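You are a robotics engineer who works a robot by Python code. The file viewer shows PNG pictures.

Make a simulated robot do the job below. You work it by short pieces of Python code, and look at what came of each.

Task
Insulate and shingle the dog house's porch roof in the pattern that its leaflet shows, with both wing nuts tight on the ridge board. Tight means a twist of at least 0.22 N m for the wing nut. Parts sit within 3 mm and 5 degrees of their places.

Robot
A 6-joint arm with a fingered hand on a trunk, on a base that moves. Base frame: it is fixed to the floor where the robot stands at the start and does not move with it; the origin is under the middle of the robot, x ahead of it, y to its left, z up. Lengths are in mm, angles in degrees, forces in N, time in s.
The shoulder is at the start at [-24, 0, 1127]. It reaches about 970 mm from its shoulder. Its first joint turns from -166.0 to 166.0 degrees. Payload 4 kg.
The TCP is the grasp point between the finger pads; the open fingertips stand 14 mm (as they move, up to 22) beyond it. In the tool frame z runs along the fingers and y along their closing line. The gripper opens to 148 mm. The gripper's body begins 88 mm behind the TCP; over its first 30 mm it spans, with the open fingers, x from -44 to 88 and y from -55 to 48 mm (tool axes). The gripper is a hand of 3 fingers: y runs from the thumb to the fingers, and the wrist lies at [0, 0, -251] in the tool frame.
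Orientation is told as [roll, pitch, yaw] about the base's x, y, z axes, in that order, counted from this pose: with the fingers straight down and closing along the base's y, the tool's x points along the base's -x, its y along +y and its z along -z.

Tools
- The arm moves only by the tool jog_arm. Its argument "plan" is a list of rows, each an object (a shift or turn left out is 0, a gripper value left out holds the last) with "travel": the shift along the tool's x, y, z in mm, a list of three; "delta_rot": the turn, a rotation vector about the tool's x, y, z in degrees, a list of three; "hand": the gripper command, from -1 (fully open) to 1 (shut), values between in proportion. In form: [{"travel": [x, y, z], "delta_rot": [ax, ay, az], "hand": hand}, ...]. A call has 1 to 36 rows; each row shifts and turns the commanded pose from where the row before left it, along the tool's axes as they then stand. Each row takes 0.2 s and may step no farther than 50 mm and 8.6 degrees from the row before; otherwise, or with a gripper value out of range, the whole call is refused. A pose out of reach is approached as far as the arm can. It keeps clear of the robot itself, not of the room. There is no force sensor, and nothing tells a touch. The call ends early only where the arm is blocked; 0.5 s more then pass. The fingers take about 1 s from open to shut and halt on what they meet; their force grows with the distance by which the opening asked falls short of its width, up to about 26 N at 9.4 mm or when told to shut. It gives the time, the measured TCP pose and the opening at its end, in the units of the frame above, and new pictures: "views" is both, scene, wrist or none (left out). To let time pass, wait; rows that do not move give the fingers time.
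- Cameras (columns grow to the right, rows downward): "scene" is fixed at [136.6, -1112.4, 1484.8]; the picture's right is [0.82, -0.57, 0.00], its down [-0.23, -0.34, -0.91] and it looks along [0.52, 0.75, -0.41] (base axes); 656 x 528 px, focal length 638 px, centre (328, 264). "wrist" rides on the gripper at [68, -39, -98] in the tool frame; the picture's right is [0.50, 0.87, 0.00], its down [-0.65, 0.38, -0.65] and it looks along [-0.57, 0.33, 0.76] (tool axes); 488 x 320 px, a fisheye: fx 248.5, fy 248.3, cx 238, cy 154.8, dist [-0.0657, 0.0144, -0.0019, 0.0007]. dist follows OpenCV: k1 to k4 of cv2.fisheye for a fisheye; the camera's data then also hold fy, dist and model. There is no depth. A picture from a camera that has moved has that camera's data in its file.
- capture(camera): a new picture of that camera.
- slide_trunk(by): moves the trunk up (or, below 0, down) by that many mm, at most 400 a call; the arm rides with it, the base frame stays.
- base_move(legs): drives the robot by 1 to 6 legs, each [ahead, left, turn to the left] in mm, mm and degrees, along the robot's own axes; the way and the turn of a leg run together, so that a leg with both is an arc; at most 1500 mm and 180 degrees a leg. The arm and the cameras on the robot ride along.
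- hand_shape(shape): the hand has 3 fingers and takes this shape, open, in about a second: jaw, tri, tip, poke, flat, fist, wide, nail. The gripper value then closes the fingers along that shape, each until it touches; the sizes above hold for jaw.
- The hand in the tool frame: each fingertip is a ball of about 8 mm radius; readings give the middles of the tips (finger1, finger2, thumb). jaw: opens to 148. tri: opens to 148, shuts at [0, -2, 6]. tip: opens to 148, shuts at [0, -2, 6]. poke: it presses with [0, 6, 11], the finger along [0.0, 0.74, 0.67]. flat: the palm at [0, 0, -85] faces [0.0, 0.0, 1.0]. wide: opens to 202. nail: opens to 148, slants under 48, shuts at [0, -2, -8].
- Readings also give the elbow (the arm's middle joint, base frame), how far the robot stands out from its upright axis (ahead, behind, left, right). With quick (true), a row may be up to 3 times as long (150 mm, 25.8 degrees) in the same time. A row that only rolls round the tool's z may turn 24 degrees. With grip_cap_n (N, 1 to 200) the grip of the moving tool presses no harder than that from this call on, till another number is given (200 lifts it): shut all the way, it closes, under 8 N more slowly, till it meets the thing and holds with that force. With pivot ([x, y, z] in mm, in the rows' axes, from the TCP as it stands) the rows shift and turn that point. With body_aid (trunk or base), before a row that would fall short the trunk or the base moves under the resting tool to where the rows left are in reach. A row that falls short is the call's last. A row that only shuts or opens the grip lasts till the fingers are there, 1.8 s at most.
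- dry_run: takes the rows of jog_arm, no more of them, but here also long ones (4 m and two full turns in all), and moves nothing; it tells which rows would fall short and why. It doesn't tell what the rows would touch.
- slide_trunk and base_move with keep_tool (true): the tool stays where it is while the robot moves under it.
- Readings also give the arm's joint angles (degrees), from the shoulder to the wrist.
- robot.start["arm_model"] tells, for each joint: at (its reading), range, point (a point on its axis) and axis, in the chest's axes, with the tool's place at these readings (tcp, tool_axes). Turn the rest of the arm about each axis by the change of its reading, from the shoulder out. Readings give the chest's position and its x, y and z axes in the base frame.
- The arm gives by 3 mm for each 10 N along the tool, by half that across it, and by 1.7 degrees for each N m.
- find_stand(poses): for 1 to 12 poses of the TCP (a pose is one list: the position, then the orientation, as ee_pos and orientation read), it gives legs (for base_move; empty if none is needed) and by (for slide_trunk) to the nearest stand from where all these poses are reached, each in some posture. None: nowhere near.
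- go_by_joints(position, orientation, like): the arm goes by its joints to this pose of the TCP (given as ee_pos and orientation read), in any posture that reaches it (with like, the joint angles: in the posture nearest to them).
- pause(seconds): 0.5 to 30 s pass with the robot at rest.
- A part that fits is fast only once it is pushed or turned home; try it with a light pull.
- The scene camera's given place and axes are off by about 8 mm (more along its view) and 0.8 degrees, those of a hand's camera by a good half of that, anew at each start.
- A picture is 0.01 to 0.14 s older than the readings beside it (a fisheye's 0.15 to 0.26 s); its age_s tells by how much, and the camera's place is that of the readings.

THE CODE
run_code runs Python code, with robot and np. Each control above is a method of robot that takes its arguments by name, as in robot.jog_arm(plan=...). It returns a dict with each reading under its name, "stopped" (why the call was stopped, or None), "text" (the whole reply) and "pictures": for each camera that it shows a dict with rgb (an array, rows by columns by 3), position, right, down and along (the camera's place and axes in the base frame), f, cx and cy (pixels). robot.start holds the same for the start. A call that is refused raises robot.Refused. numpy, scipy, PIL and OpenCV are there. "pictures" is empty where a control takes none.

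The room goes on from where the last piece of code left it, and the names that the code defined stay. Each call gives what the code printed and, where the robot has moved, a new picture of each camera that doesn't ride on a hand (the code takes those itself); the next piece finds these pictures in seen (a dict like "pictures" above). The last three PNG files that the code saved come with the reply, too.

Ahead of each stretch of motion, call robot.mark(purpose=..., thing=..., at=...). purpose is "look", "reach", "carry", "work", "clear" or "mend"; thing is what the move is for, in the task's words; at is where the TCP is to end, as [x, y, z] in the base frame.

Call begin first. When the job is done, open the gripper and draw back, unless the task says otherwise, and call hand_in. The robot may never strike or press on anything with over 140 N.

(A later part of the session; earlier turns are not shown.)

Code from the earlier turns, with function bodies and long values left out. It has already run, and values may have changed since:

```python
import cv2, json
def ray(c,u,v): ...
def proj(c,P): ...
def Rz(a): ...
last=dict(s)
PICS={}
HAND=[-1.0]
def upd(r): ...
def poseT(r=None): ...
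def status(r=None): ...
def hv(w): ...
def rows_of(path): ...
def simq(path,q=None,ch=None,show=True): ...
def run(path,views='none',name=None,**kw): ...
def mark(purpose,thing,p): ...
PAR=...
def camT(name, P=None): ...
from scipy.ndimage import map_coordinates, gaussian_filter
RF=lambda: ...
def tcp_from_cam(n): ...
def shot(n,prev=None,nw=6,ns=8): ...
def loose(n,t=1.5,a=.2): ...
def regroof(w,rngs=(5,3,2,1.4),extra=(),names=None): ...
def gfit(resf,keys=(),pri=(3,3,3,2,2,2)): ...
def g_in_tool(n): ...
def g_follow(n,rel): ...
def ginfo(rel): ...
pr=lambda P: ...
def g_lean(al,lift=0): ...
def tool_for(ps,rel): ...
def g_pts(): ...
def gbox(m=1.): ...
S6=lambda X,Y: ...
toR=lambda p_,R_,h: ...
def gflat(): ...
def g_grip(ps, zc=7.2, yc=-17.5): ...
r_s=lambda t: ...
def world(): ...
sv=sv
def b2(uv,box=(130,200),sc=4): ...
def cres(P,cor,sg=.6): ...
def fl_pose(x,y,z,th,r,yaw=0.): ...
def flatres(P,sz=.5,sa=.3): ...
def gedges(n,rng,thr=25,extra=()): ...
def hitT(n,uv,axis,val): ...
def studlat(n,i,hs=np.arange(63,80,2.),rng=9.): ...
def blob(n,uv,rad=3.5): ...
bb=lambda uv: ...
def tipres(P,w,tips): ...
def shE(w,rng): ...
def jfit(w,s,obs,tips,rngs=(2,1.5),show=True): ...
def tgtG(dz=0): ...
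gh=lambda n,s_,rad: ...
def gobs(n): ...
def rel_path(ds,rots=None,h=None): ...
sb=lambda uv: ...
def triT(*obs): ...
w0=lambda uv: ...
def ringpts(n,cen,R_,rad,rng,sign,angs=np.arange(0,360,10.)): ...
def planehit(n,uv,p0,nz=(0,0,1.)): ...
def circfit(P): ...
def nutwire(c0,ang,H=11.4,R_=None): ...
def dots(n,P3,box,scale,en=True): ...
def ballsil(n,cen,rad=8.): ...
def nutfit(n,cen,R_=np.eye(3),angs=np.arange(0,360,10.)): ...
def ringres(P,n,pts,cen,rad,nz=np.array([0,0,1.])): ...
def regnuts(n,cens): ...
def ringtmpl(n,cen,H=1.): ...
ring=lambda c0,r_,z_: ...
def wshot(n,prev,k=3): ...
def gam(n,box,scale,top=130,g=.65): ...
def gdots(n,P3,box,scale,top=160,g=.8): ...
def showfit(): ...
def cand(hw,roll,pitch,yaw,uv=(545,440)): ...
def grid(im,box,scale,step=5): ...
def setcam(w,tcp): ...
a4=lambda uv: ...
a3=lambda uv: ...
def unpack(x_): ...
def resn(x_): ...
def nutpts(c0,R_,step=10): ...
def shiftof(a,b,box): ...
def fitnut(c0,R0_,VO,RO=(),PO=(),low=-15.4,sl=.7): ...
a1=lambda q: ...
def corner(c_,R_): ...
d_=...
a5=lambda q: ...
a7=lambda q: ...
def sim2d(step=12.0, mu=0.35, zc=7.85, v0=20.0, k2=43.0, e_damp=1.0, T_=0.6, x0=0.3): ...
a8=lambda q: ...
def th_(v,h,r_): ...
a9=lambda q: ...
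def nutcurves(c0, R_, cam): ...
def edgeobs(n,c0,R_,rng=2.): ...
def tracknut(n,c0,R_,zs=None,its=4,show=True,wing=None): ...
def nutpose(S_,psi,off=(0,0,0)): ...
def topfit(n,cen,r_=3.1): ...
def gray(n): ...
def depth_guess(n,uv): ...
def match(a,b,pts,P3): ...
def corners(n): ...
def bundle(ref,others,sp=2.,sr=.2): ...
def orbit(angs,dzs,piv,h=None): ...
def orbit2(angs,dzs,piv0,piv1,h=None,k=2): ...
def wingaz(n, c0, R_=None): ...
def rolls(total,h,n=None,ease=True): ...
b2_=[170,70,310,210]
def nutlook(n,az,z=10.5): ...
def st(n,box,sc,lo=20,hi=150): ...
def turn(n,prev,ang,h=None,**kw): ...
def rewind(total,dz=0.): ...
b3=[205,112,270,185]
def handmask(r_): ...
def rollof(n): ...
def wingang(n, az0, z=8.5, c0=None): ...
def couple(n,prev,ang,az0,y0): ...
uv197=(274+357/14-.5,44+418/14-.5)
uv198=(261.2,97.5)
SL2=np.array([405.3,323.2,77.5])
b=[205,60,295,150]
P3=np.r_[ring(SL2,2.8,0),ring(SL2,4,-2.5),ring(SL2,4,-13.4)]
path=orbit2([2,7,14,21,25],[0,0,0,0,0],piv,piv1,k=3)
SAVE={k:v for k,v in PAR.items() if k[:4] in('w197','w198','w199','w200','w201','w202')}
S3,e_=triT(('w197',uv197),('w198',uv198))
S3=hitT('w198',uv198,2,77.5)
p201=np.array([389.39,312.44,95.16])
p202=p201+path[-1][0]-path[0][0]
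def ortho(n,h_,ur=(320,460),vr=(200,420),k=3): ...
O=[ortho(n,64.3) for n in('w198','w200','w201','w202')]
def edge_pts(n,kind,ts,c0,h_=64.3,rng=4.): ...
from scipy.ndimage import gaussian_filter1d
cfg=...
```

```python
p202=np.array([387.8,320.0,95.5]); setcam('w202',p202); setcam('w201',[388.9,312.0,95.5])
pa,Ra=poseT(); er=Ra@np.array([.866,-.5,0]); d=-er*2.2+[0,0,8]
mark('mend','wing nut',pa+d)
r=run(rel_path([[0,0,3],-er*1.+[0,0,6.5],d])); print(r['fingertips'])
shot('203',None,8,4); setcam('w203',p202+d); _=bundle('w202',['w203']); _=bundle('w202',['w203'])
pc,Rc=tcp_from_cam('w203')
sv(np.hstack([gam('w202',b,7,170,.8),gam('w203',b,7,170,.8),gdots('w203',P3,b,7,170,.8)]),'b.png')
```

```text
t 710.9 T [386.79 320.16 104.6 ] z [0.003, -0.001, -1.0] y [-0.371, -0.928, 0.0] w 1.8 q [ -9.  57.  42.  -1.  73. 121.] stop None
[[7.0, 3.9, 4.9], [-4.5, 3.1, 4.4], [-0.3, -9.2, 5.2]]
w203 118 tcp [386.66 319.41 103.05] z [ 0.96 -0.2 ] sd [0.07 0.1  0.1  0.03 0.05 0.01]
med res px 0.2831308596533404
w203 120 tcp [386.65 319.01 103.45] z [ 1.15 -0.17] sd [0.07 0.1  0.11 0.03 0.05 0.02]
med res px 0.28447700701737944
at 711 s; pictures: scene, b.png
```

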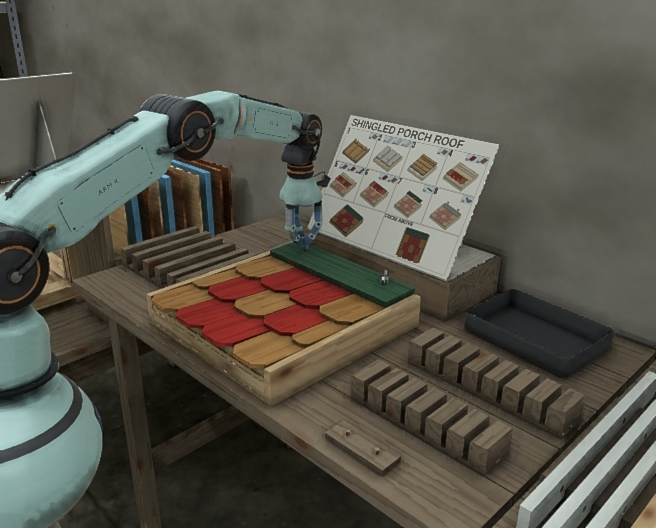

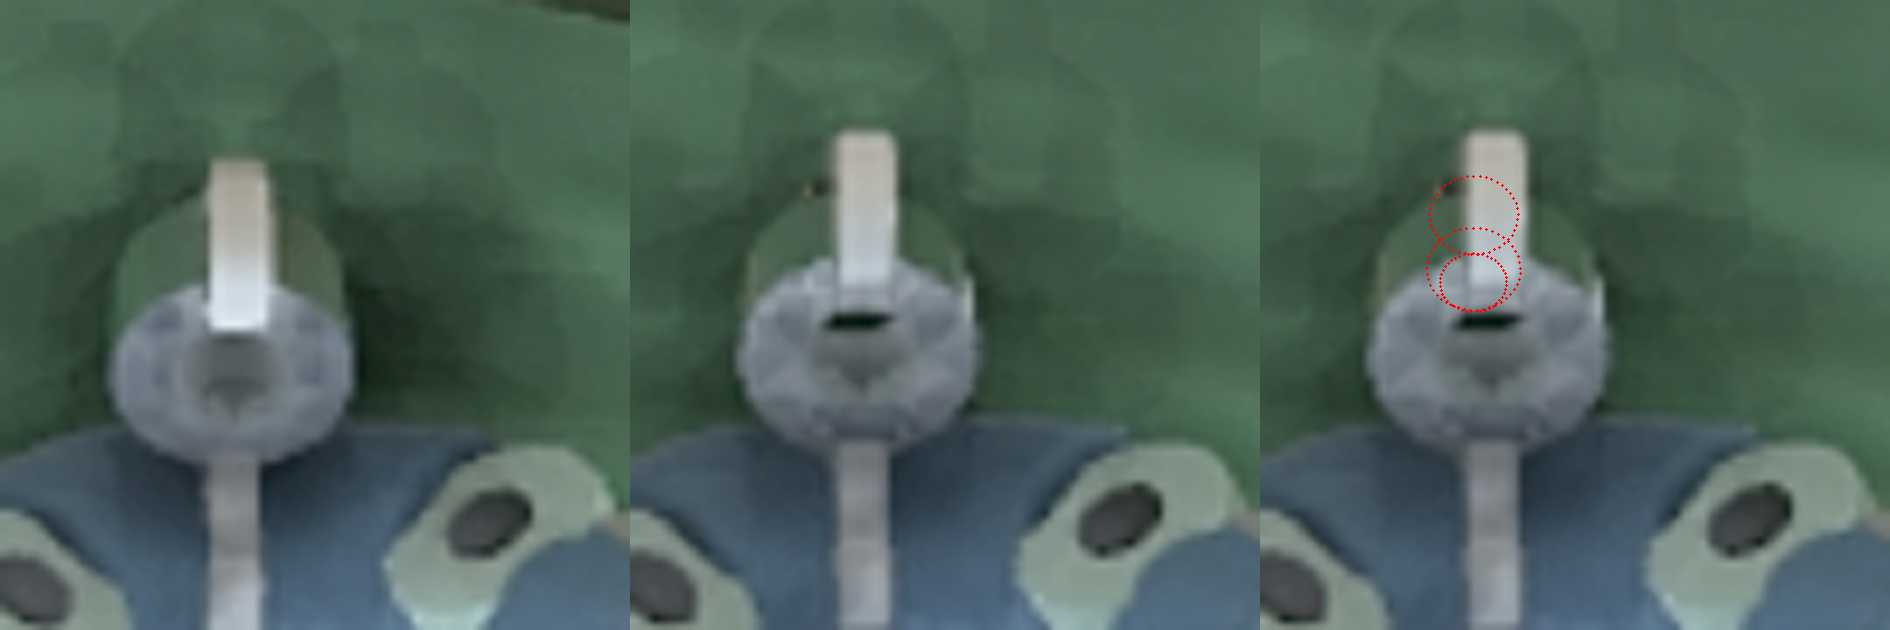

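```python
def hubw(n,cx0,cy0):
    im=PICS[n]['rgb'].astype(float); g=im[...,2]; best=[]
    xs=np.arange(-24,24.01,.05)
    for y in np.arange(cy0-3,cy0+3.1,.5):
        pr=gaussian_filter1d(map_coordinates(g,[np.full(len(xs),y),cx0+xs],order=3),8); e=[]
        for sg in(-1,1):
            m=(sg*xs>13)&(sg*xs<21); d=np.where(m,-sg*np.gradient(pr),-9); e.append(xs[d.argmax()])
        best.append((e[1]-e[0],cx0+np.mean(e)))
    b_=np.array(best); k=np.argsort(b_[:,0])[-7:-1]; return b_[k].mean(0)
for n,cy0 in dict(w156=111,w158=110,w160=109,w161=109,w162=110,w163=109.5,w164=110,w165=110,w188=124,w192=123,w198=109.7,w199=109.8,w200=110.7,w201=112.7,w202=112.8,w203=110.3).items():
    w_,x_=hubw(n,238.5,cy0); pc,Rc=tcp_from_cam(n); o,d=ray(camT(n),x_,cy0); d1=ray(camT(n),x_-w_/2,cy0)[1]; d2=ray(camT(n),x_+w_/2,cy0)[1]
    t=9.2/np.sin(np.arccos(d1@d2)/2); q=Rc.T@(o+d*t-pc); print(n,'width %.2f x %.1f  depth %.1f radial %.1f side %.1f'%(w_,x_,q[2],q@[.866,-.5,0],q@[.5,.866,0]))
for k in 'xyzabc': PAR['w203_'+k]=0.
setcam('w203',p202+d_ if 'd_' in globals() and False else np.array([385.6,319.6,103.5]))
def boardoff(n,cf):
    o={}
    for kind,ts in cf.items():
        e=np.array([x_[:2] for x_ in edge_pts(n,kind,ts,dict(front=342.3,back=434.2,back2=434.2,left=384.2)[kind],rng=3.)])
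        sl=-.0165 if kind=='left' else .0165; t0=420 if kind=='left' else 323; o[kind]=round(float(np.median(e[:,1]-sl*(e[:,0]-t0))),2)
    return o
print(boardoff('w202',cfg['w202']),boardoff('w203',cfg['w202']),np.degrees(tcp_from_cam('w203')[1][:2,2]),np.degrees(tcp_from_cam('w202')[1][:2,2]))
```

```text
w156 width 34.03 x 239.5  depth 12.8 radial 19.1 side 0.8
w158 width 34.71 x 238.7  depth 10.8 radial 20.9 side 0.4
w160 width 33.11 x 238.4  depth 16.6 radial 18.0 side 0.2
w161 width 33.64 x 238.1  depth 14.7 radial 19.2 side 0.0
w162 width 34.11 x 239.3  depth 12.8 radial 19.7 side 0.7
w163 width 33.69 x 239.2  depth 14.4 radial 19.0 side 0.6
w164 width 33.68 x 238.0  depth 14.3 radial 18.8 side -0.0
w165 width 33.94 x 236.6  depth 13.4 radial 19.3 side -0.8
w188 width 32.73 x 238.7  depth 13.2 radial 10.2 side 0.4
w192 width 32.07 x 239.3  depth 15.9 radial 9.0 side 0.8
w198 width 33.52 x 238.1  depth 15.0 radial 18.6 side 0.0
w199 width 33.56 x 238.1  depth 14.8 radial 18.6 side 0.0
w200 width 33.76 x 238.0  depth 13.8 radial 18.6 side -0.0
w201 width 35.01 x 238.6  depth 9.1 radial 20.2 side 0.3
w202 width 34.53 x 237.6  depth 10.6 radial 19.2 side -0.2
w203 width 34.03 x 236.8  depth 13.0 radial 19.4 side -0.7
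{'front': 341.94, 'back2': 433.91, 'left': 384.27} {'front': 340.99, 'back2': 433.09, 'left': 384.02} [ 0.26 -0.06] [ 0.39 -0.01]
at 711 s; pictures: none, as the robot has not moved
```

```python
p203=np.array([386.65,319.75,103.5]); setcam('w203',p203); pc,Rc=tcp_from_cam('w203')
for z in(22,23.5,25):
    q=Rc.T@(hitT('w203',(237.,99.3),2,pc[2]-z)-pc); print(z,round(q@[.866,-.5,0],2),round(q@[.5,.866,0],2))
s_=Rc.T@(SL2-pc); print('stud',s_@[.866,-.5,0],s_@[.5,.866,0])
pa,Ra=poseT(); er=Ra@np.array([.866,-.5,0]); er[2]=0; d=-er*2.1+[0,0,-6.5]
mark('mend','wing nut',pa+d)
r=run(rel_path([-er*2.1+[0,0,-.8],-er*2.1+[0,0,-2.7],-er*2.1+[0,0,-4.6],d])); print(r['fingertips'])
shot('204',None,8,4); p204=p203+d; setcam('w204',p204); bo=boardoff('w204',cfg['w202']); print(bo)
p204=p204+[(342.12+434.07-bo['front']-bo['back2'])/2,384.18-bo['left'],0]; setcam('w204',p204); pc,Rc=tcp_from_cam('w204')
s_=Rc.T@(SL2-pc); print('stud',s_@[.866,-.5,0],s_@[.5,.866,0],s_[2])
sv(np.hstack([gam('w203',b,7,170,.8),gam('w204',b,7,170,.8),gdots('w204',P3,b,7,170,.8)]),'b.png')
```

```text
22 21.27 -0.56
23.5 20.45 -0.57
25 19.64 -0.57
stud 18.83778454841646 -0.8369622049075655
t 712.5 T [383.99 319.84  97.8 ] z [0.003, -0.003, -1.0] y [-0.371, -0.928, 0.002] w 1.7 q [ -9.  57.  44.  -1.  72. 121.] stop None
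[[7.0, 3.9, 4.9], [-4.5, 3.1, 4.4], [-0.3, -9.2, 5.2]]
{'front': 341.77, 'back2': 434.2, 'left': 384.8}
stud 20.928037888669778 -1.4718409745102692 19.603463563903123
at 713 s; pictures: scene, b.png
```

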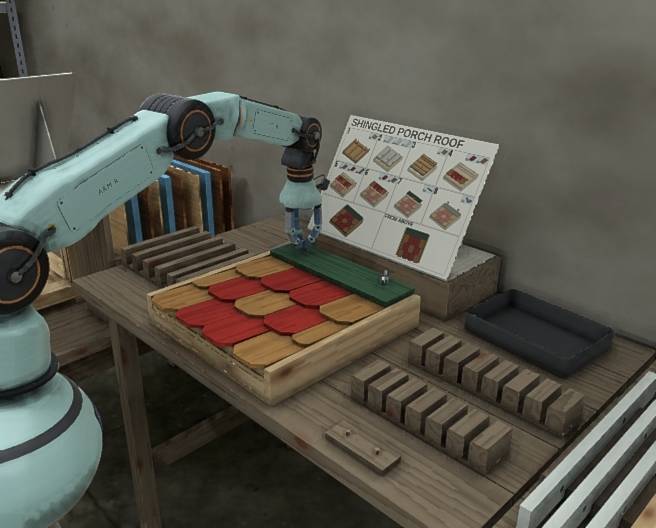

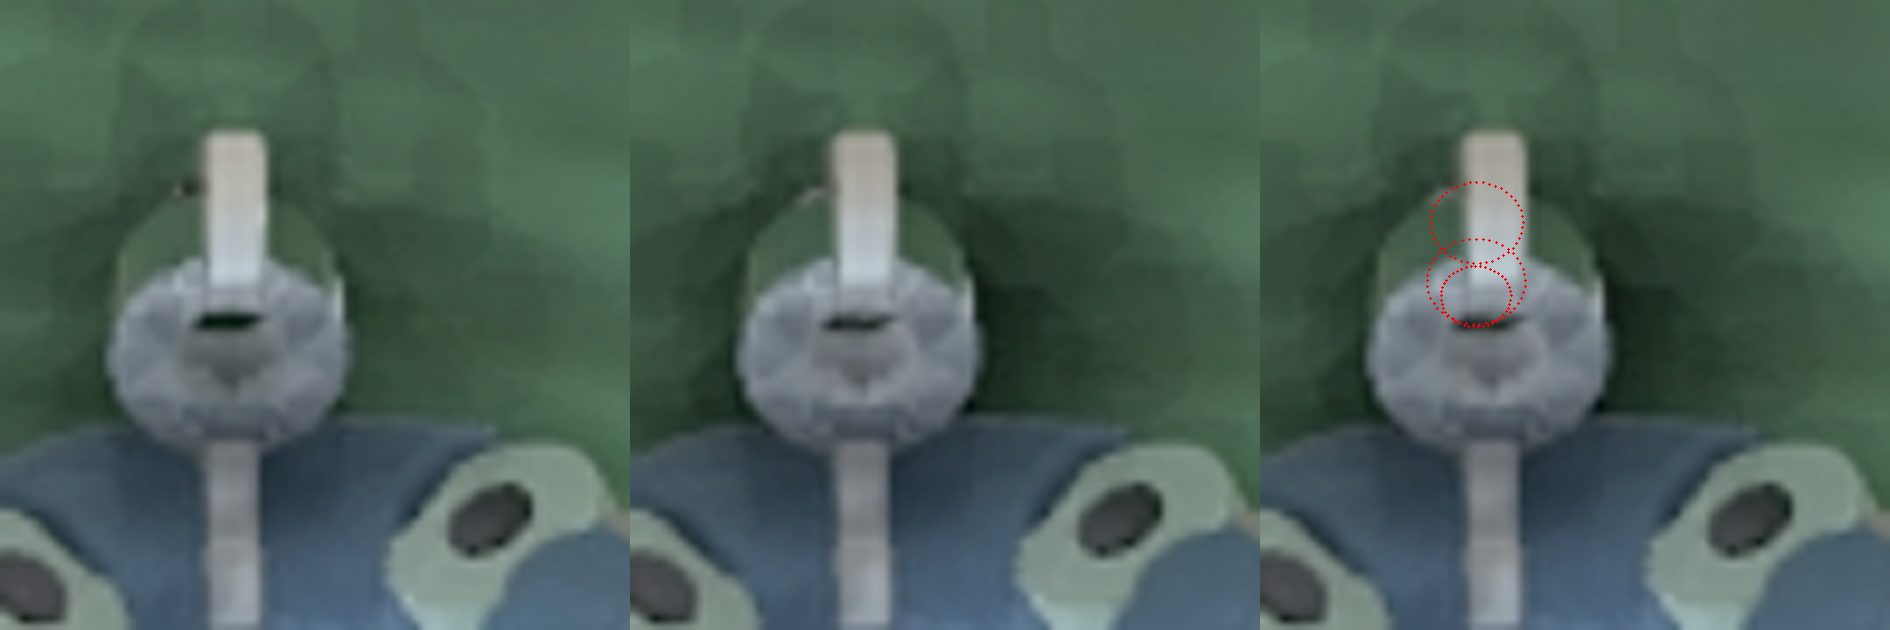

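```python
pa,Ra=poseT(); es=Ra@np.array([.5,.866,0]); es[2]=0; d=-es*.5+[0,0,-3.]
mark('carry','wing nut',pa+d)
r=run(rel_path([-es*.5+[0,0,-1.],-es*.5+[0,0,-2.],d])); print(r['fingertips'])
shot('205',None,8,4); p205=p204+d; setcam('w205',p205); bo=boardoff('w205',cfg['w202']); print(bo)
p205=p205+[(342.12+434.07-bo['front']-bo['back2'])/2,384.18-bo['left'],0]; setcam('w205',p205); pc,Rc=tcp_from_cam('w205')
s_=Rc.T@(SL2-pc); print('stud',s_@[.866,-.5,0],s_@[.5,.866,0],s_[2])
sv(np.hstack([gam('w204',b,7,170,.8),gam('w205',b,7,170,.8),gdots('w205',P3,b,7,170,.8)]),'b.png')
```

```text
t 713.9 T [382.9  320.54  93.7 ] z [0.003, -0.003, -1.0] y [-0.371, -0.928, 0.002] w 1.7 q [ -9.  57.  44.  -1.  71. 122.] stop None
[[7.0, 3.9, 4.9], [-4.5, 3.1, 4.4], [-0.3, -9.2, 5.2]]
{'front': 342.14, 'back2': 434.54, 'left': 384.15}
stud 21.18088750726514 -0.903927437946298 16.60812970486134
at 714 s; pictures: scene, b.png
```

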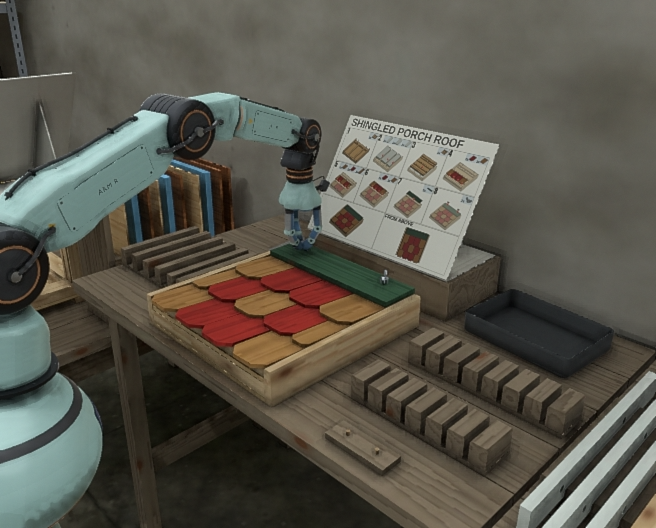

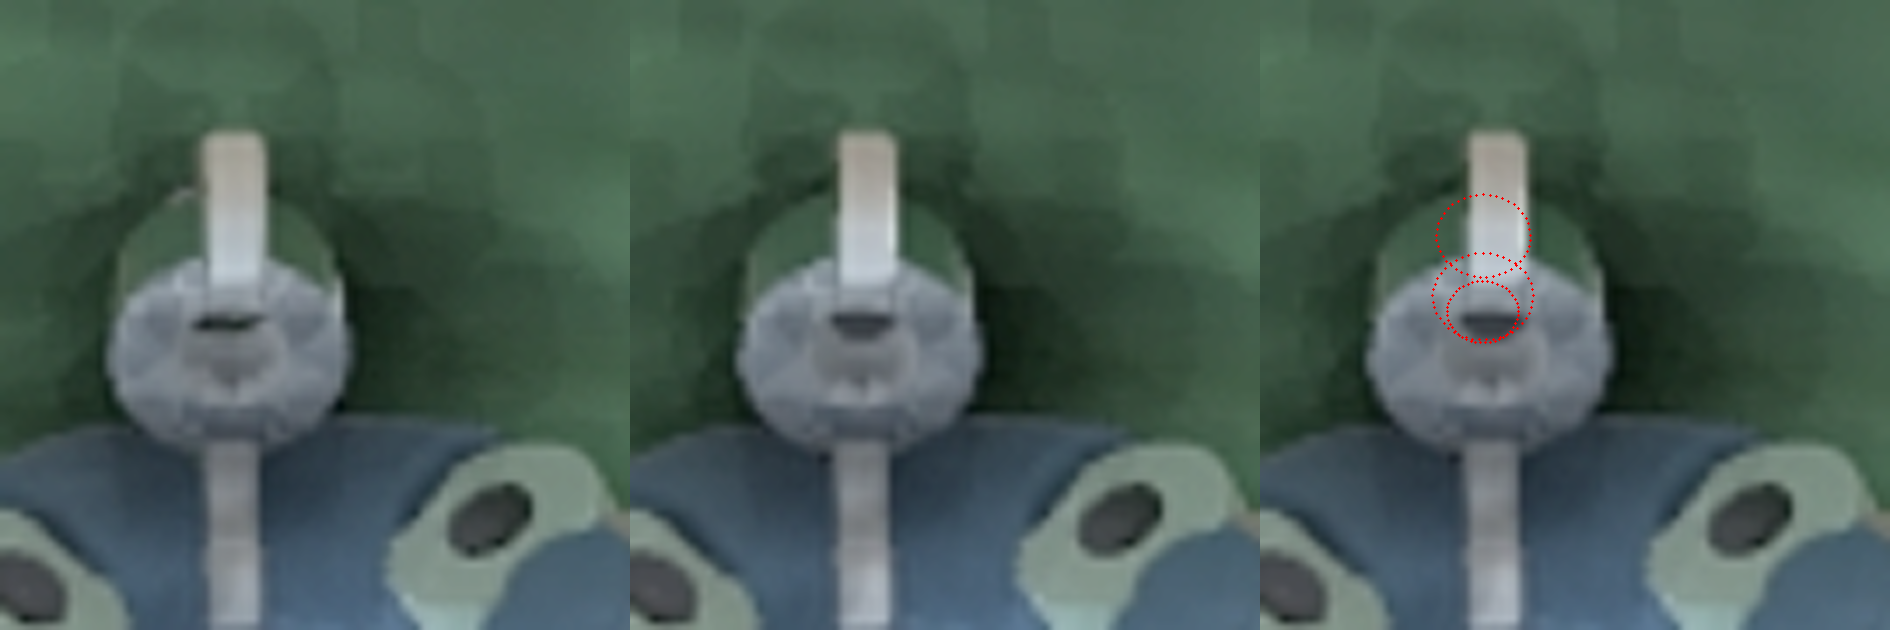

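```python
piv=20.9*np.array([.866,-.5,0])-.3*np.array([.5,.866,0])
path=orbit2([1,5,13,21,29,37,44,46],[1,2,2.7,3.1,3.4,3.6,3.7,3.7],piv,piv); Q,e=simq(path)
mark('work','wing nut',path[-1][0])
r=run(path); print(r['fingertips'])
shot('206',None,6,4)
pc,Rc=tcp_from_cam('w206')
sv(np.hstack([gam('w205',b,7,170,.8),gam('w206',b,7,170,.8),gam('w165',b,7,170,.8)]),'b.png')
sv(np.hstack([gam(n,[285,222,330,262],12,200,.8) for n in('s197','s206')]),'c.png')
```

```text
rows 8 err 0.0 margin 3 max dq [0. 1. 1. 0. 1. 8.] end [-10.  58.  42.  -2.  72. 169.]
t 716.5 T [388.83 335.74  91.4 ] z [-0.003, 0.003, -1.0] y [-0.927, -0.376, 0.002] w 1.9 q [-10.  60.  40.  -1.  74. 168.] stop None
[[7.6, 3.4, 6.5], [-4.6, 1.8, 3.6], [-0.2, -7.7, 5.1]]
at 717 s; pictures: scene, b.png, c.png
```

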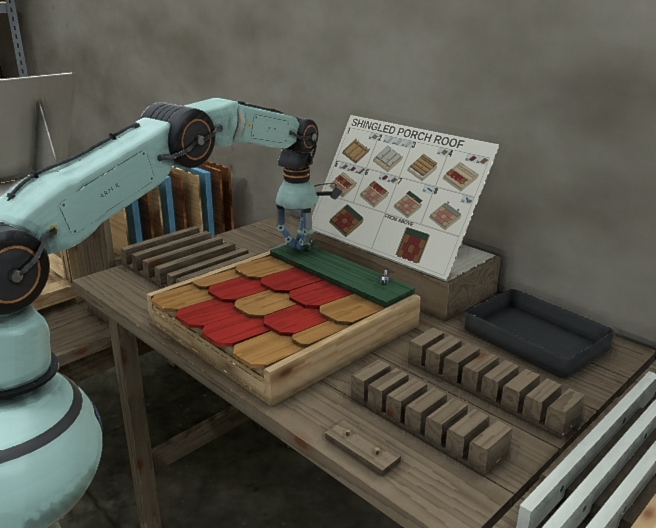

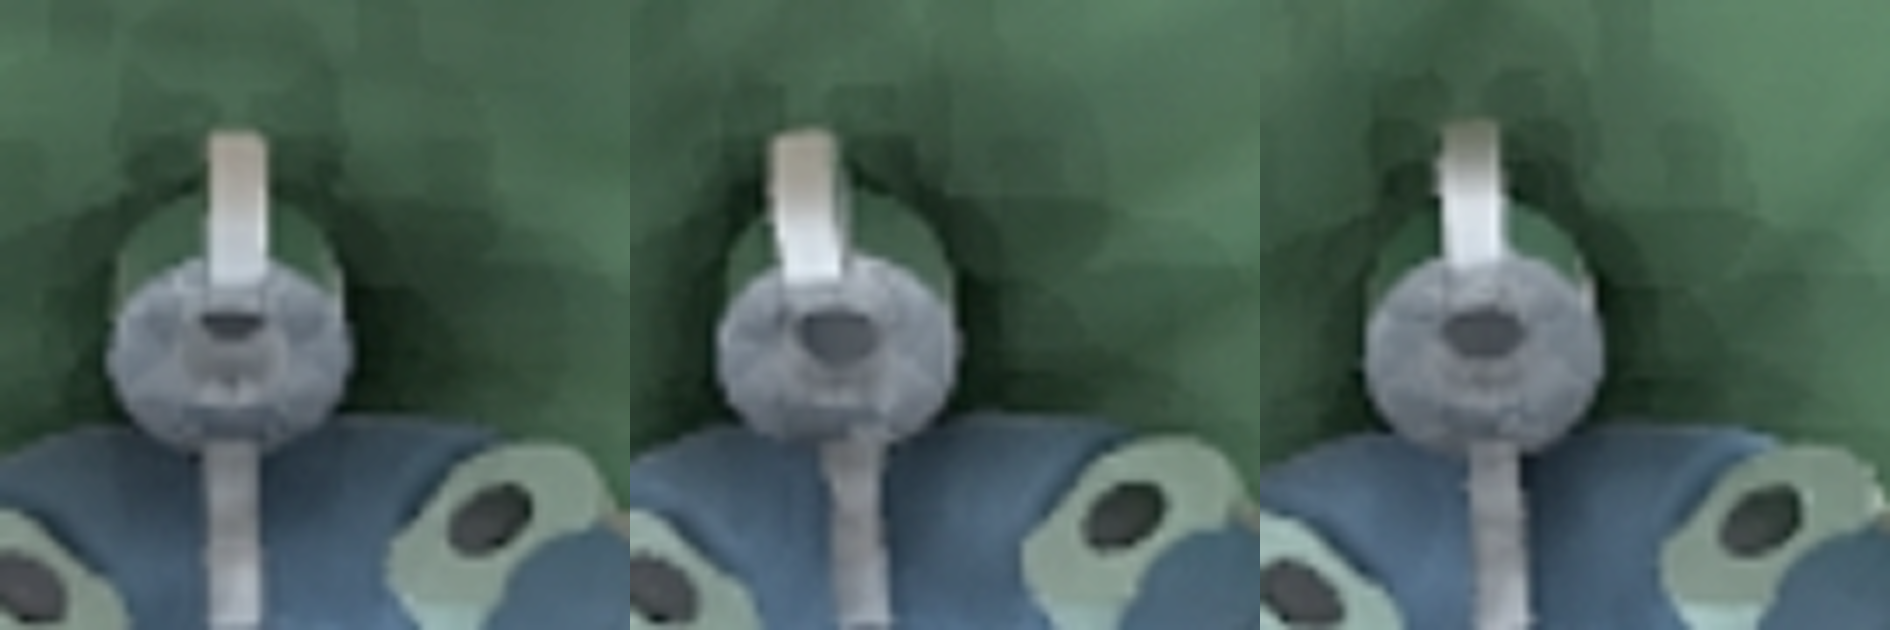

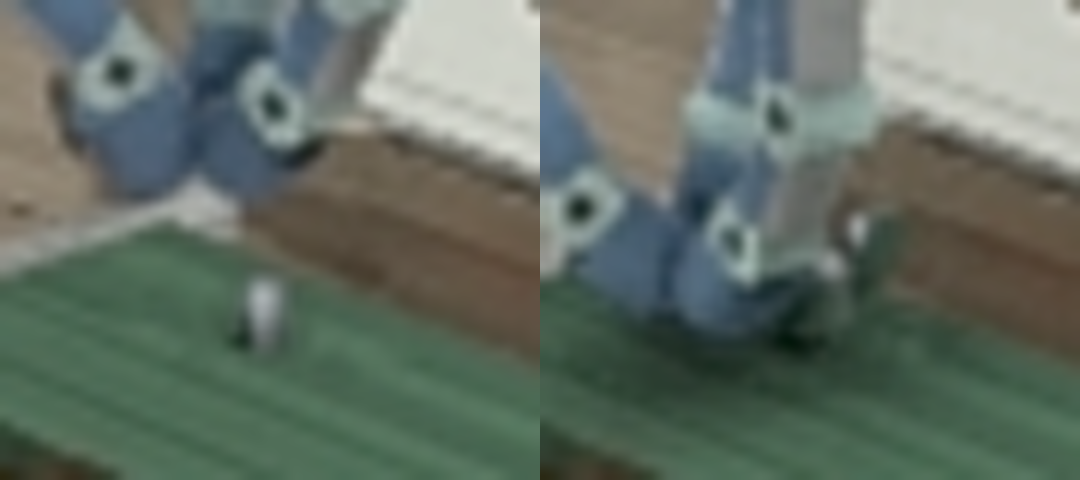

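```python
pc,Rc=tcp_from_cam('w206')
c206,az206=wingang('w206',145,c0=hitT('w206',(234.3,109.5),2,pc[2]-10.5))
pv=Rc.T@(c206-pc); pv[2]=0; print(pv,az206)
back=300-(az206-180); print('rewind',back,last['joint angles'][6]-back)
back=min(back,last['joint angles'][6]+169.5)
pa,Ra=poseT()
pth=[(pa,Ra,1.),(pa,Ra,hv(28)),(pa+Ra@(pv*.5),Ra@Rz(-3),hv(54)),(pa+Ra@(pv+[0,0,1]),Ra@Rz(-11),hv(54))]
Q,e=simq([(pa+Ra@(pv+[0,0,1]),Ra@Rz(-a),1.) for a in np.linspace(0,back,15)])
rows=rows_of(pth)+rolls(-back+11,hv(54))
mark('reach','wing nut',pa+Ra@(pv+[0,0,1]))
r=upd(robot.jog_arm(plan=rows,grip_cap_n=10)); HAND[0]=hv(54); status(r); print(r['fingertips'],r['orientation'])
shot('207',None,8,6)
c207,az207=wingang('w207',120,z=9.5)
sv(np.hstack([gam('w166',b2_,5,170,.8),gam('w207',b2_,5,170,.8)]),'b.png')
sv(np.hstack([gam(n,[285,222,330,262],12,200,.8) for n in('s197','s207')]),'c.png')
```

```text
w206 axis in tool [ 16.78 -12.17  10.49] wing az tool 142.75 bench 149.3
[ 16.78 -12.17   0.  ] 142.75
rewind 337.25 -168.75
rows 14 err 0.0 margin 2 max dq [ 0.  0.  0.  0.  0. 24.] end [  -9.   66.   26.   -1.   81. -170.]
t 721.8 T [404.72 326.24  89.3 ] z [0.002, -0.002, -1.0] y [-1.0, 0.009, -0.002] w 54.1 q [  -9.   66.   27.   -1.   80. -170.] stop None
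[[29.7, 16.7, 5.7], [-30.4, 17.1, 6.5], [0.0, -34.9, 6.0]] [-0.1, 0.1, 99.5]
w207 axis in tool [-0.52  0.03  9.51] wing az tool 121.5 bench 147.8
at 722 s; pictures: scene, b.png, c.png
```

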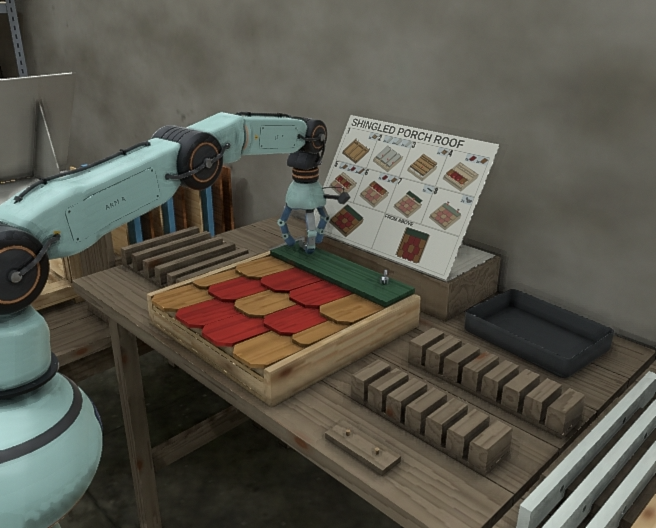

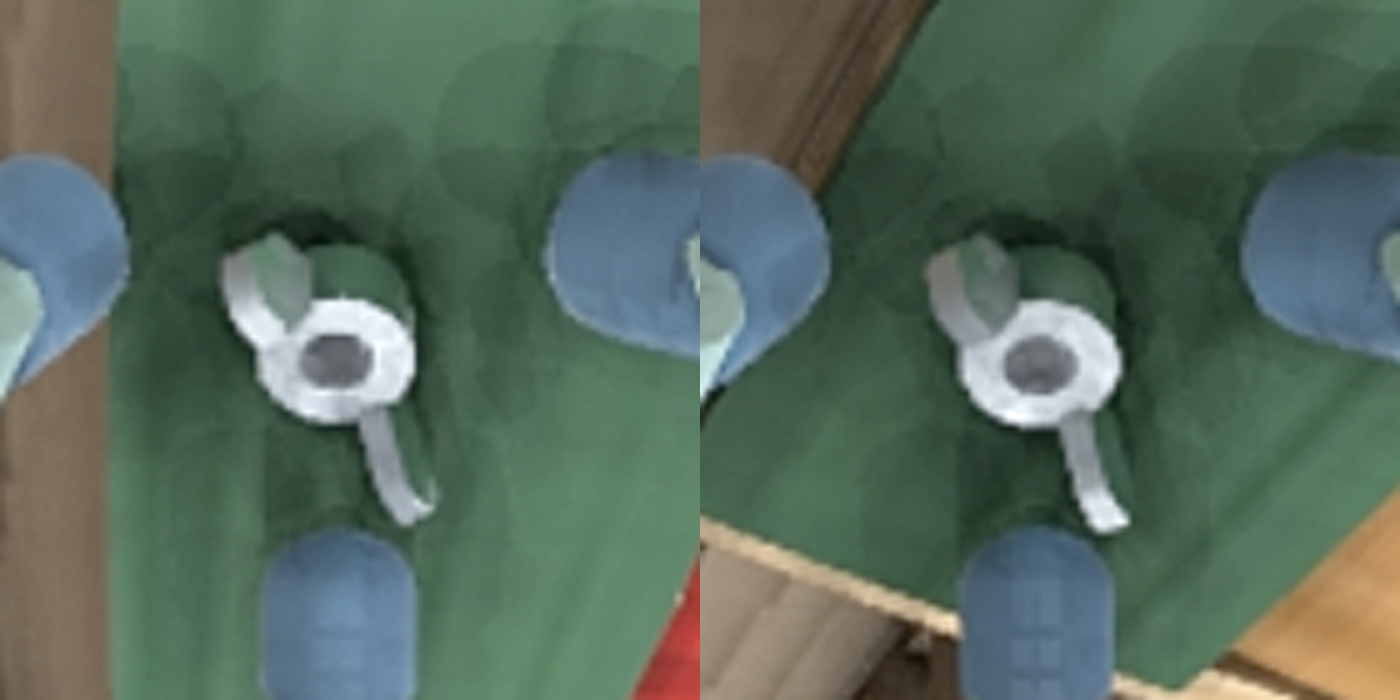

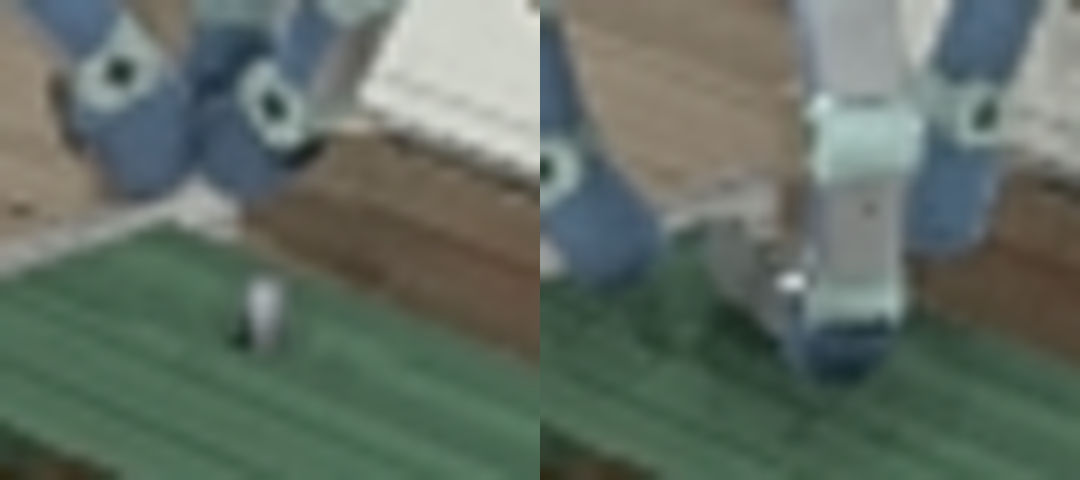

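```python
pa,Ra=poseT(); mark('work','wing nut',pa)
rows=[dict(travel=[-.4,0,0],hand=hv(34)),dict(hand=hv(22))]+rolls(338,hv(22))+rewind(305,2.)
print(len(rows))
r=upd(robot.jog_arm(plan=rows)); HAND[0]=hv(54); status(r); print(r['fingertips'],r['orientation'])
shot('208',None,8,6)
c208,az208=wingang('w208',60,z=8.5)
sv(np.hstack([gam('w168',b2_,5,170,.8),gam('w208',b2_,5,170,.8)]),'b.png')
sv(np.hstack([st('w207',b3,10,10,190),st('w208',b3,10,10,190)]),'c.png')
```

```text
34
t 730.5 T [404.96 325.28  87.6 ] z [-0.003, 0.002, -1.0] y [-0.835, 0.55, 0.003] w 53.1 q [  -9.   66.   26.   -1.   80. -137.] stop None
[[30.8, 16.7, 5.9], [-30.5, 18.0, 5.7], [0.0, -34.9, 6.0]] [0.2, 0.0, 66.6]
w208 axis in tool [-0.53 -0.85  8.53] wing az tool 49.75 bench 6.6
at 731 s; pictures: scene, b.png, c.png
```

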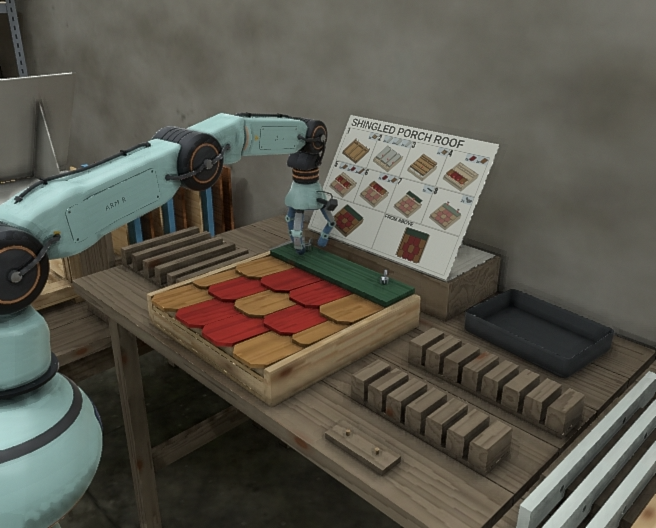

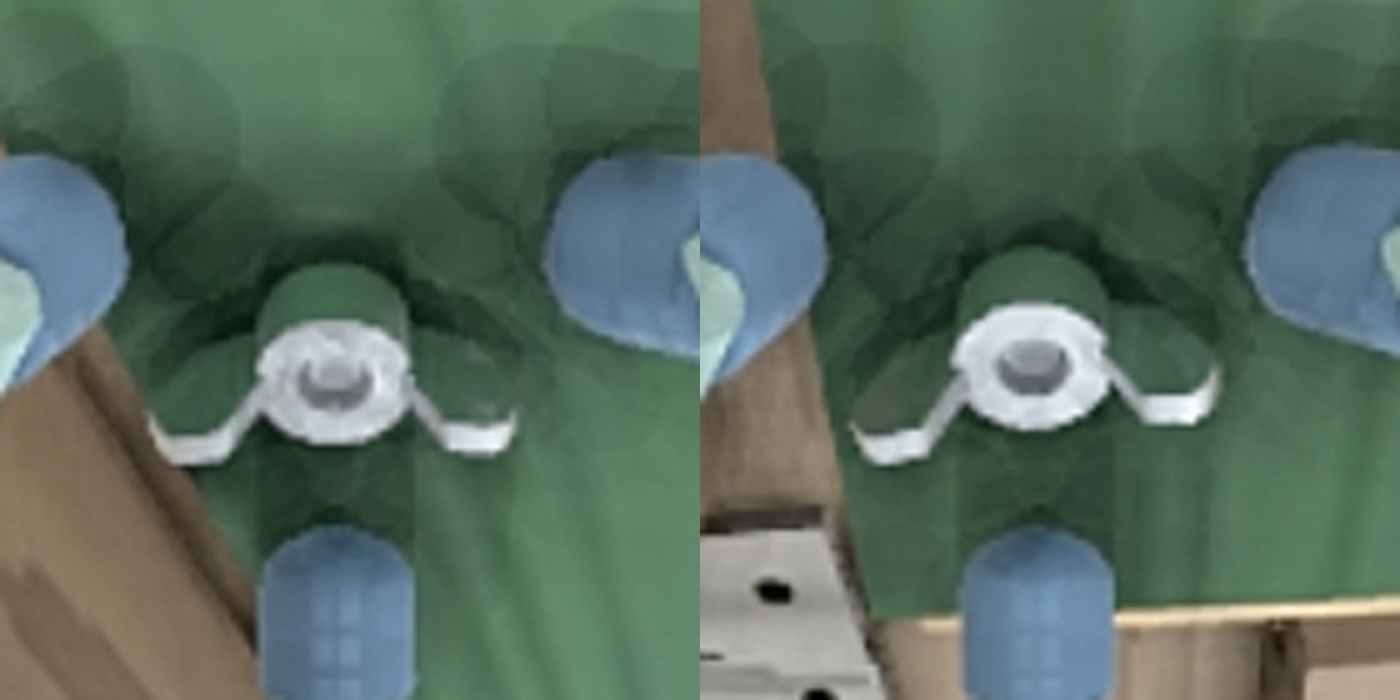

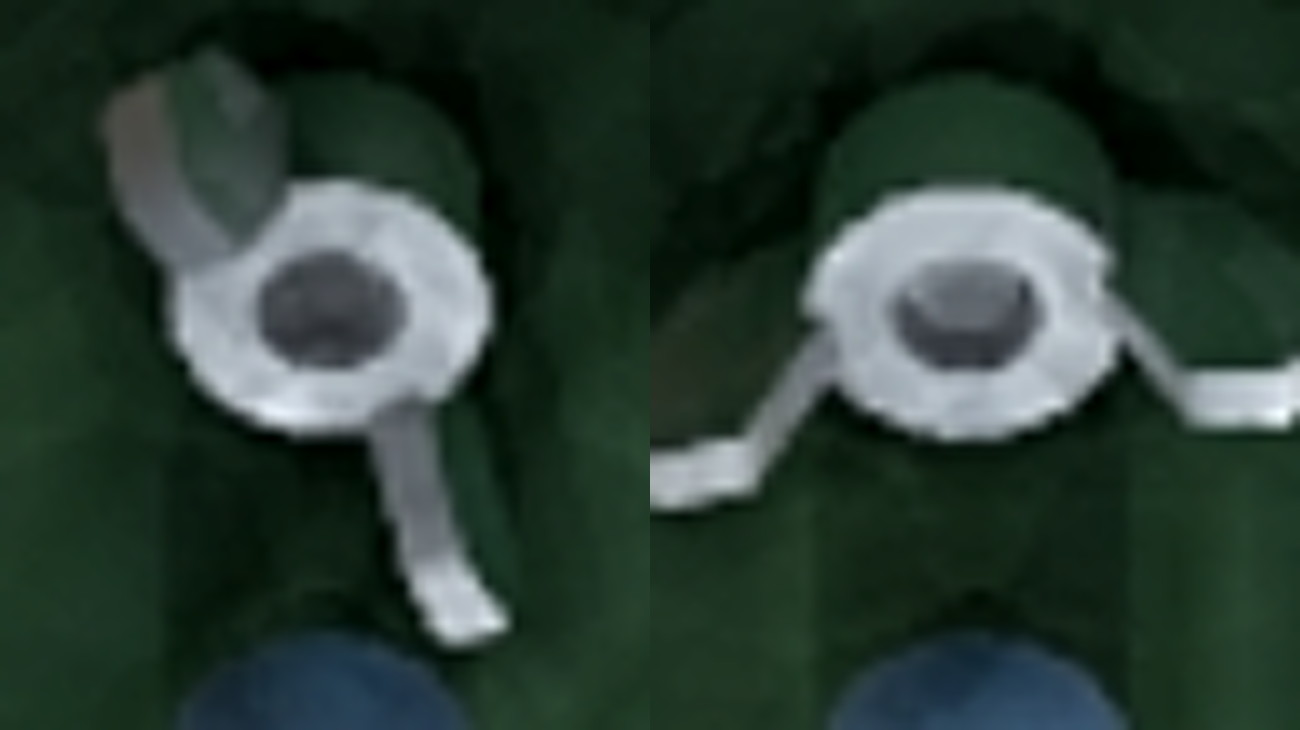

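```python
pa,Ra=poseT(); mark('work','wing nut',pa)
rows=[dict(travel=[-.4,-.7,.8],delta_rot=[0,0,-8],hand=hv(36)),dict(hand=hv(20))]+rolls(313,hv(20))+rewind(310,0.)
print(len(rows))
r=upd(robot.jog_arm(plan=rows)); HAND[0]=hv(54); status(r); print(r['fingertips'],r['orientation'])
shot('209',None,8,4)
c209,az209=wingang('w209',0,z=8.7)
sv(np.hstack([gam('w170',b2_,5,170,.8),gam('w209',b2_,5,170,.8)]),'b.png')
```

```text
33
t 738.4 T [405.67 325.87  87.3 ] z [-0.005, 0.001, -1.0] y [-0.877, 0.48, 0.005] w 55.4 q [  -9.   67.   25.   -1.   81. -142.] stop None
[[29.9, 17.9, 5.6], [-30.1, 16.4, 6.2], [0.0, -34.9, 6.0]] [0.3, 0.1, 71.3]
w209 axis in tool [-0.05 -0.68  8.71] wing az tool 6.75 bench 54.5
at 739 s; pictures: scene, b.png
```

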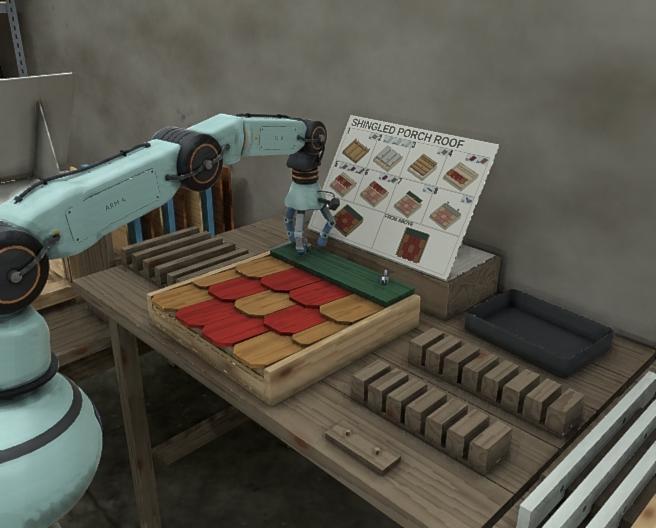

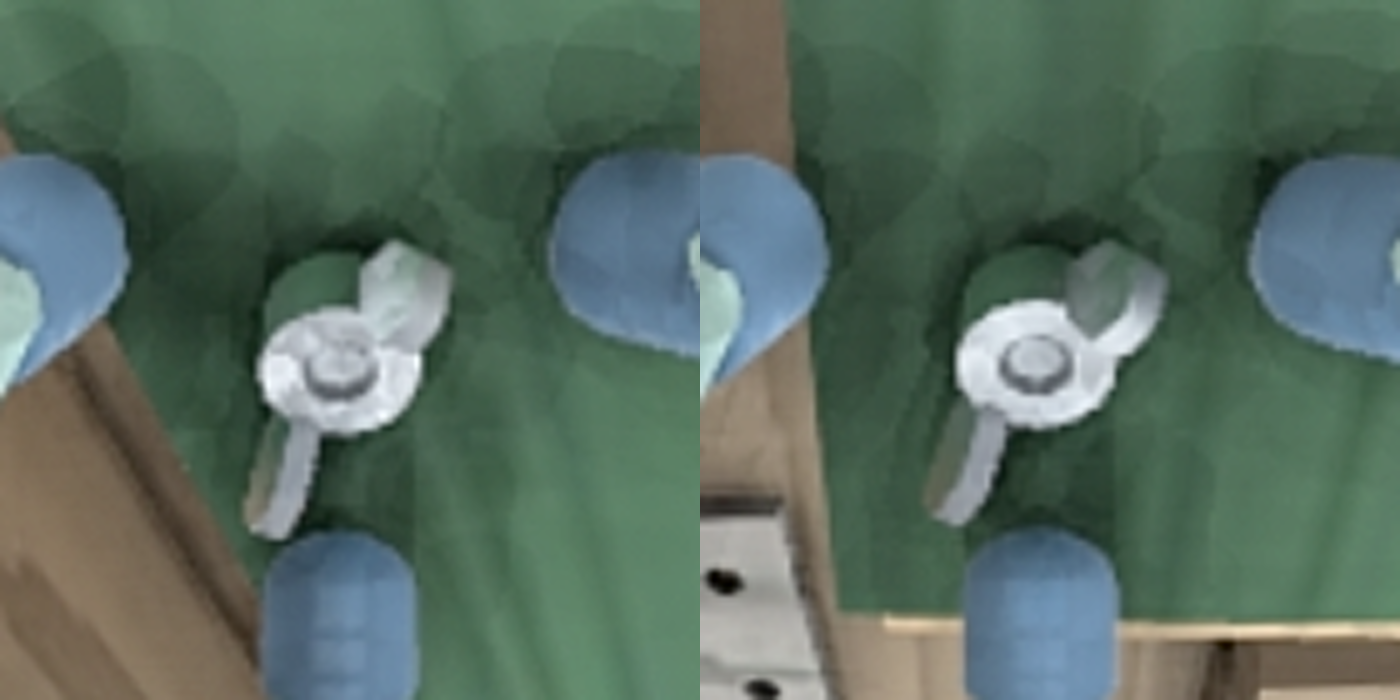

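```python
pa,Ra=poseT(); mark('work','wing nut',pa)
rows=[dict(travel=[0,-.5,0],delta_rot=[0,0,4],hand=hv(34)),dict(hand=hv(20))]+rolls(306,hv(20))+rewind(303,.8)
r=upd(robot.jog_arm(plan=rows)); HAND[0]=hv(54); status(r); print(r['fingertips'],r['orientation'])
shot('210',None,8,4)
c210,az210=wingang('w210',120,z=9.)
sv(np.hstack([gam('w171',b2_,5,170,.8),gam('w210',b2_,5,170,.8)]),'b.png')
sv(np.hstack([st('w171',b3,8,10,190),st('w210',b3,8,10,190),st('w177',b3,8,10,190)]),'c.png')
```

```text
t 746.8 T [407.11 325.41  85.6 ] z [-0.005, 0.002, -1.0] y [-0.813, 0.582, 0.005] w 53.6 q [  -9.   68.   23.   -1.   82. -135.] stop None
[[29.9, 16.5, 6.0], [-31.6, 18.7, 5.6], [0.0, -34.9, 6.0]] [0.3, 0.1, 64.4]
w210 axis in tool [ 0.73 -0.35  9.01] wing az tool 115.5 bench 118.7
at 747 s; pictures: scene, b.png, c.png
```

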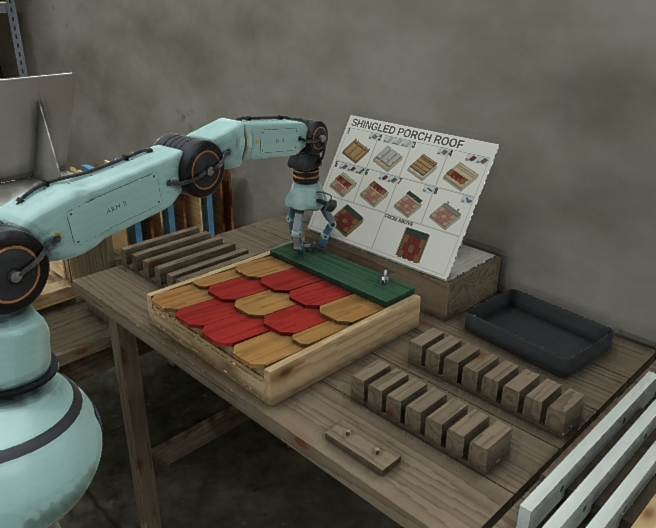

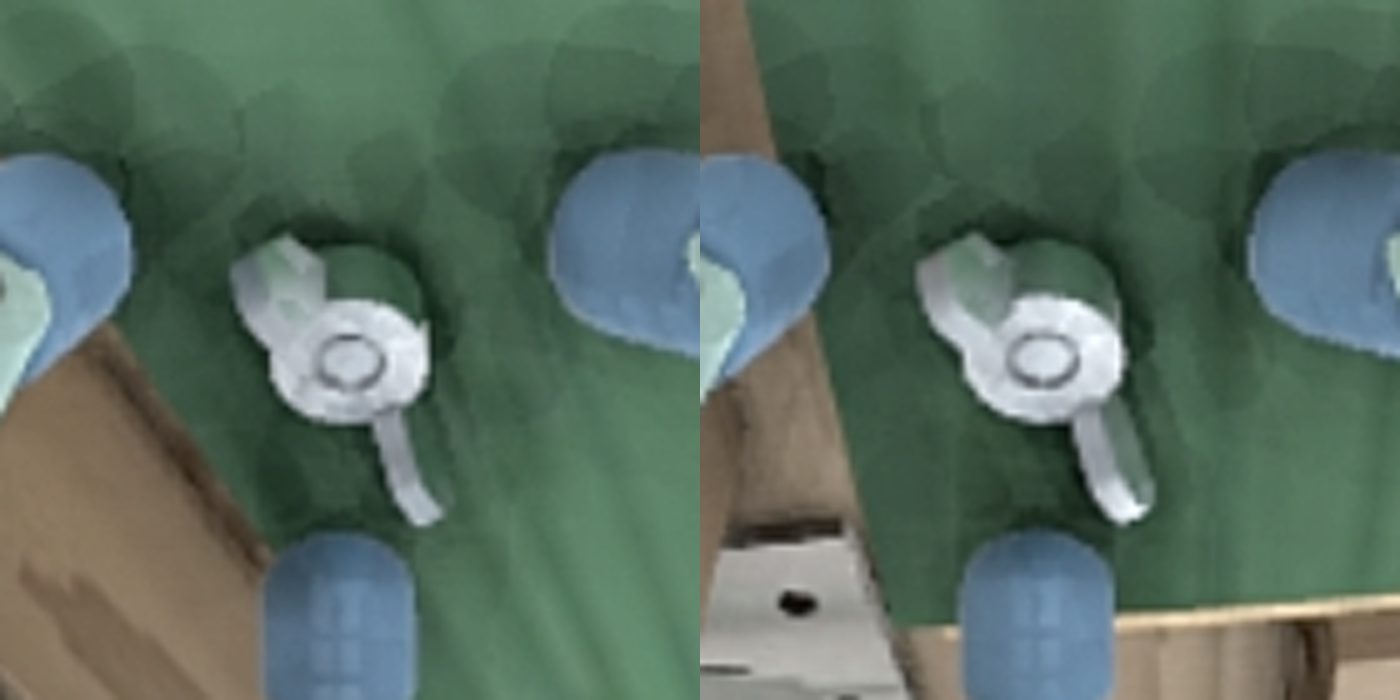

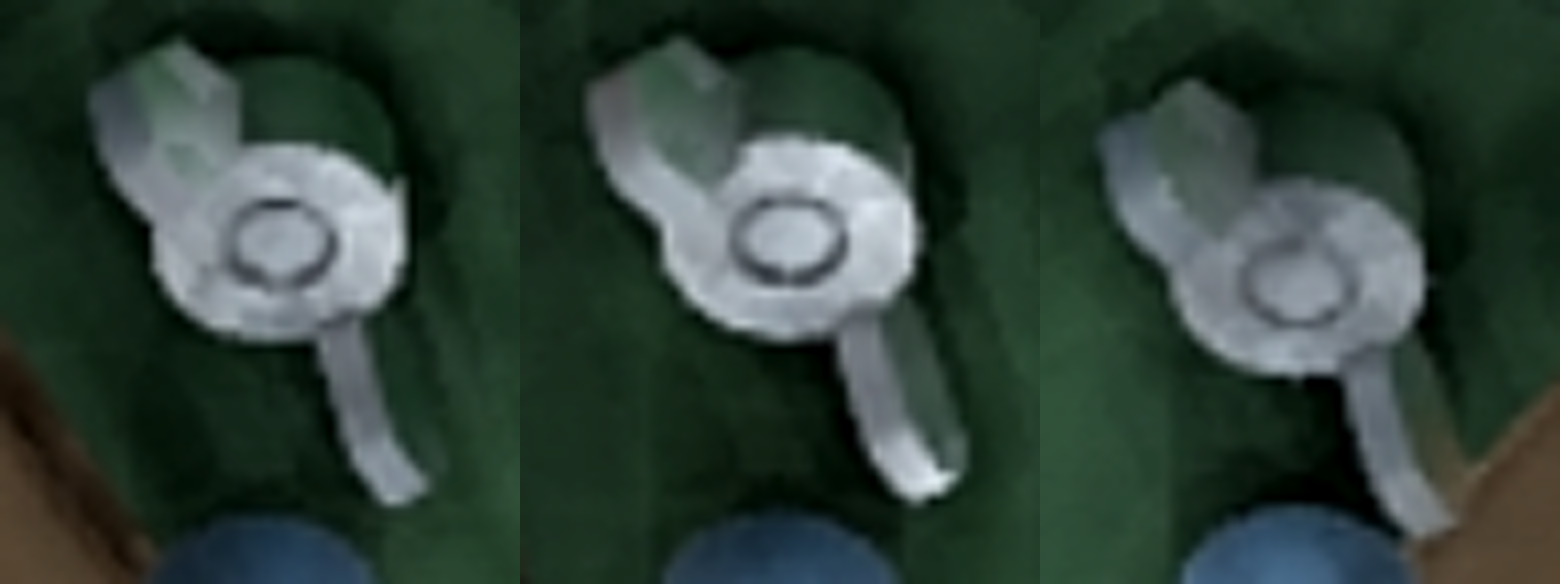

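```python
pa,Ra=poseT(); mark('work','wing nut',pa)
rows=[dict(travel=[.5,-.2,0],delta_rot=[0,0,-2],hand=hv(34)),dict(hand=hv(20))]+rolls(305,hv(20))+rewind(183,.6)
r=upd(robot.jog_arm(plan=rows)); HAND[0]=hv(54); status(r); print(r['fingertips'],r['orientation'])
shot('211',None,8,4)
c211,az211=wingang('w211',120,z=9.3)
sv(np.hstack([st('w177',b3,8,10,190),st('w211',b3,8,10,190),st('w182',b3,8,10,190)]),'c.png')
```

```text
t 753.8 T [404.96 324.16  84.2 ] z [0.001, -0.003, -1.0] y [0.911, 0.412, 0.0] w 53.6 q [ -9.  66.  27.  -1.  80. -15.] stop None
[[30.4, 18.2, 6.3], [-30.4, 17.6, 6.3], [0.0, -35.5, 5.9]] [0.0, -0.2, -55.7]
w211 axis in tool [-1.45  0.67  9.31] wing az tool 121.75 bench 172.5
at 754 s; pictures: scene, c.png
```

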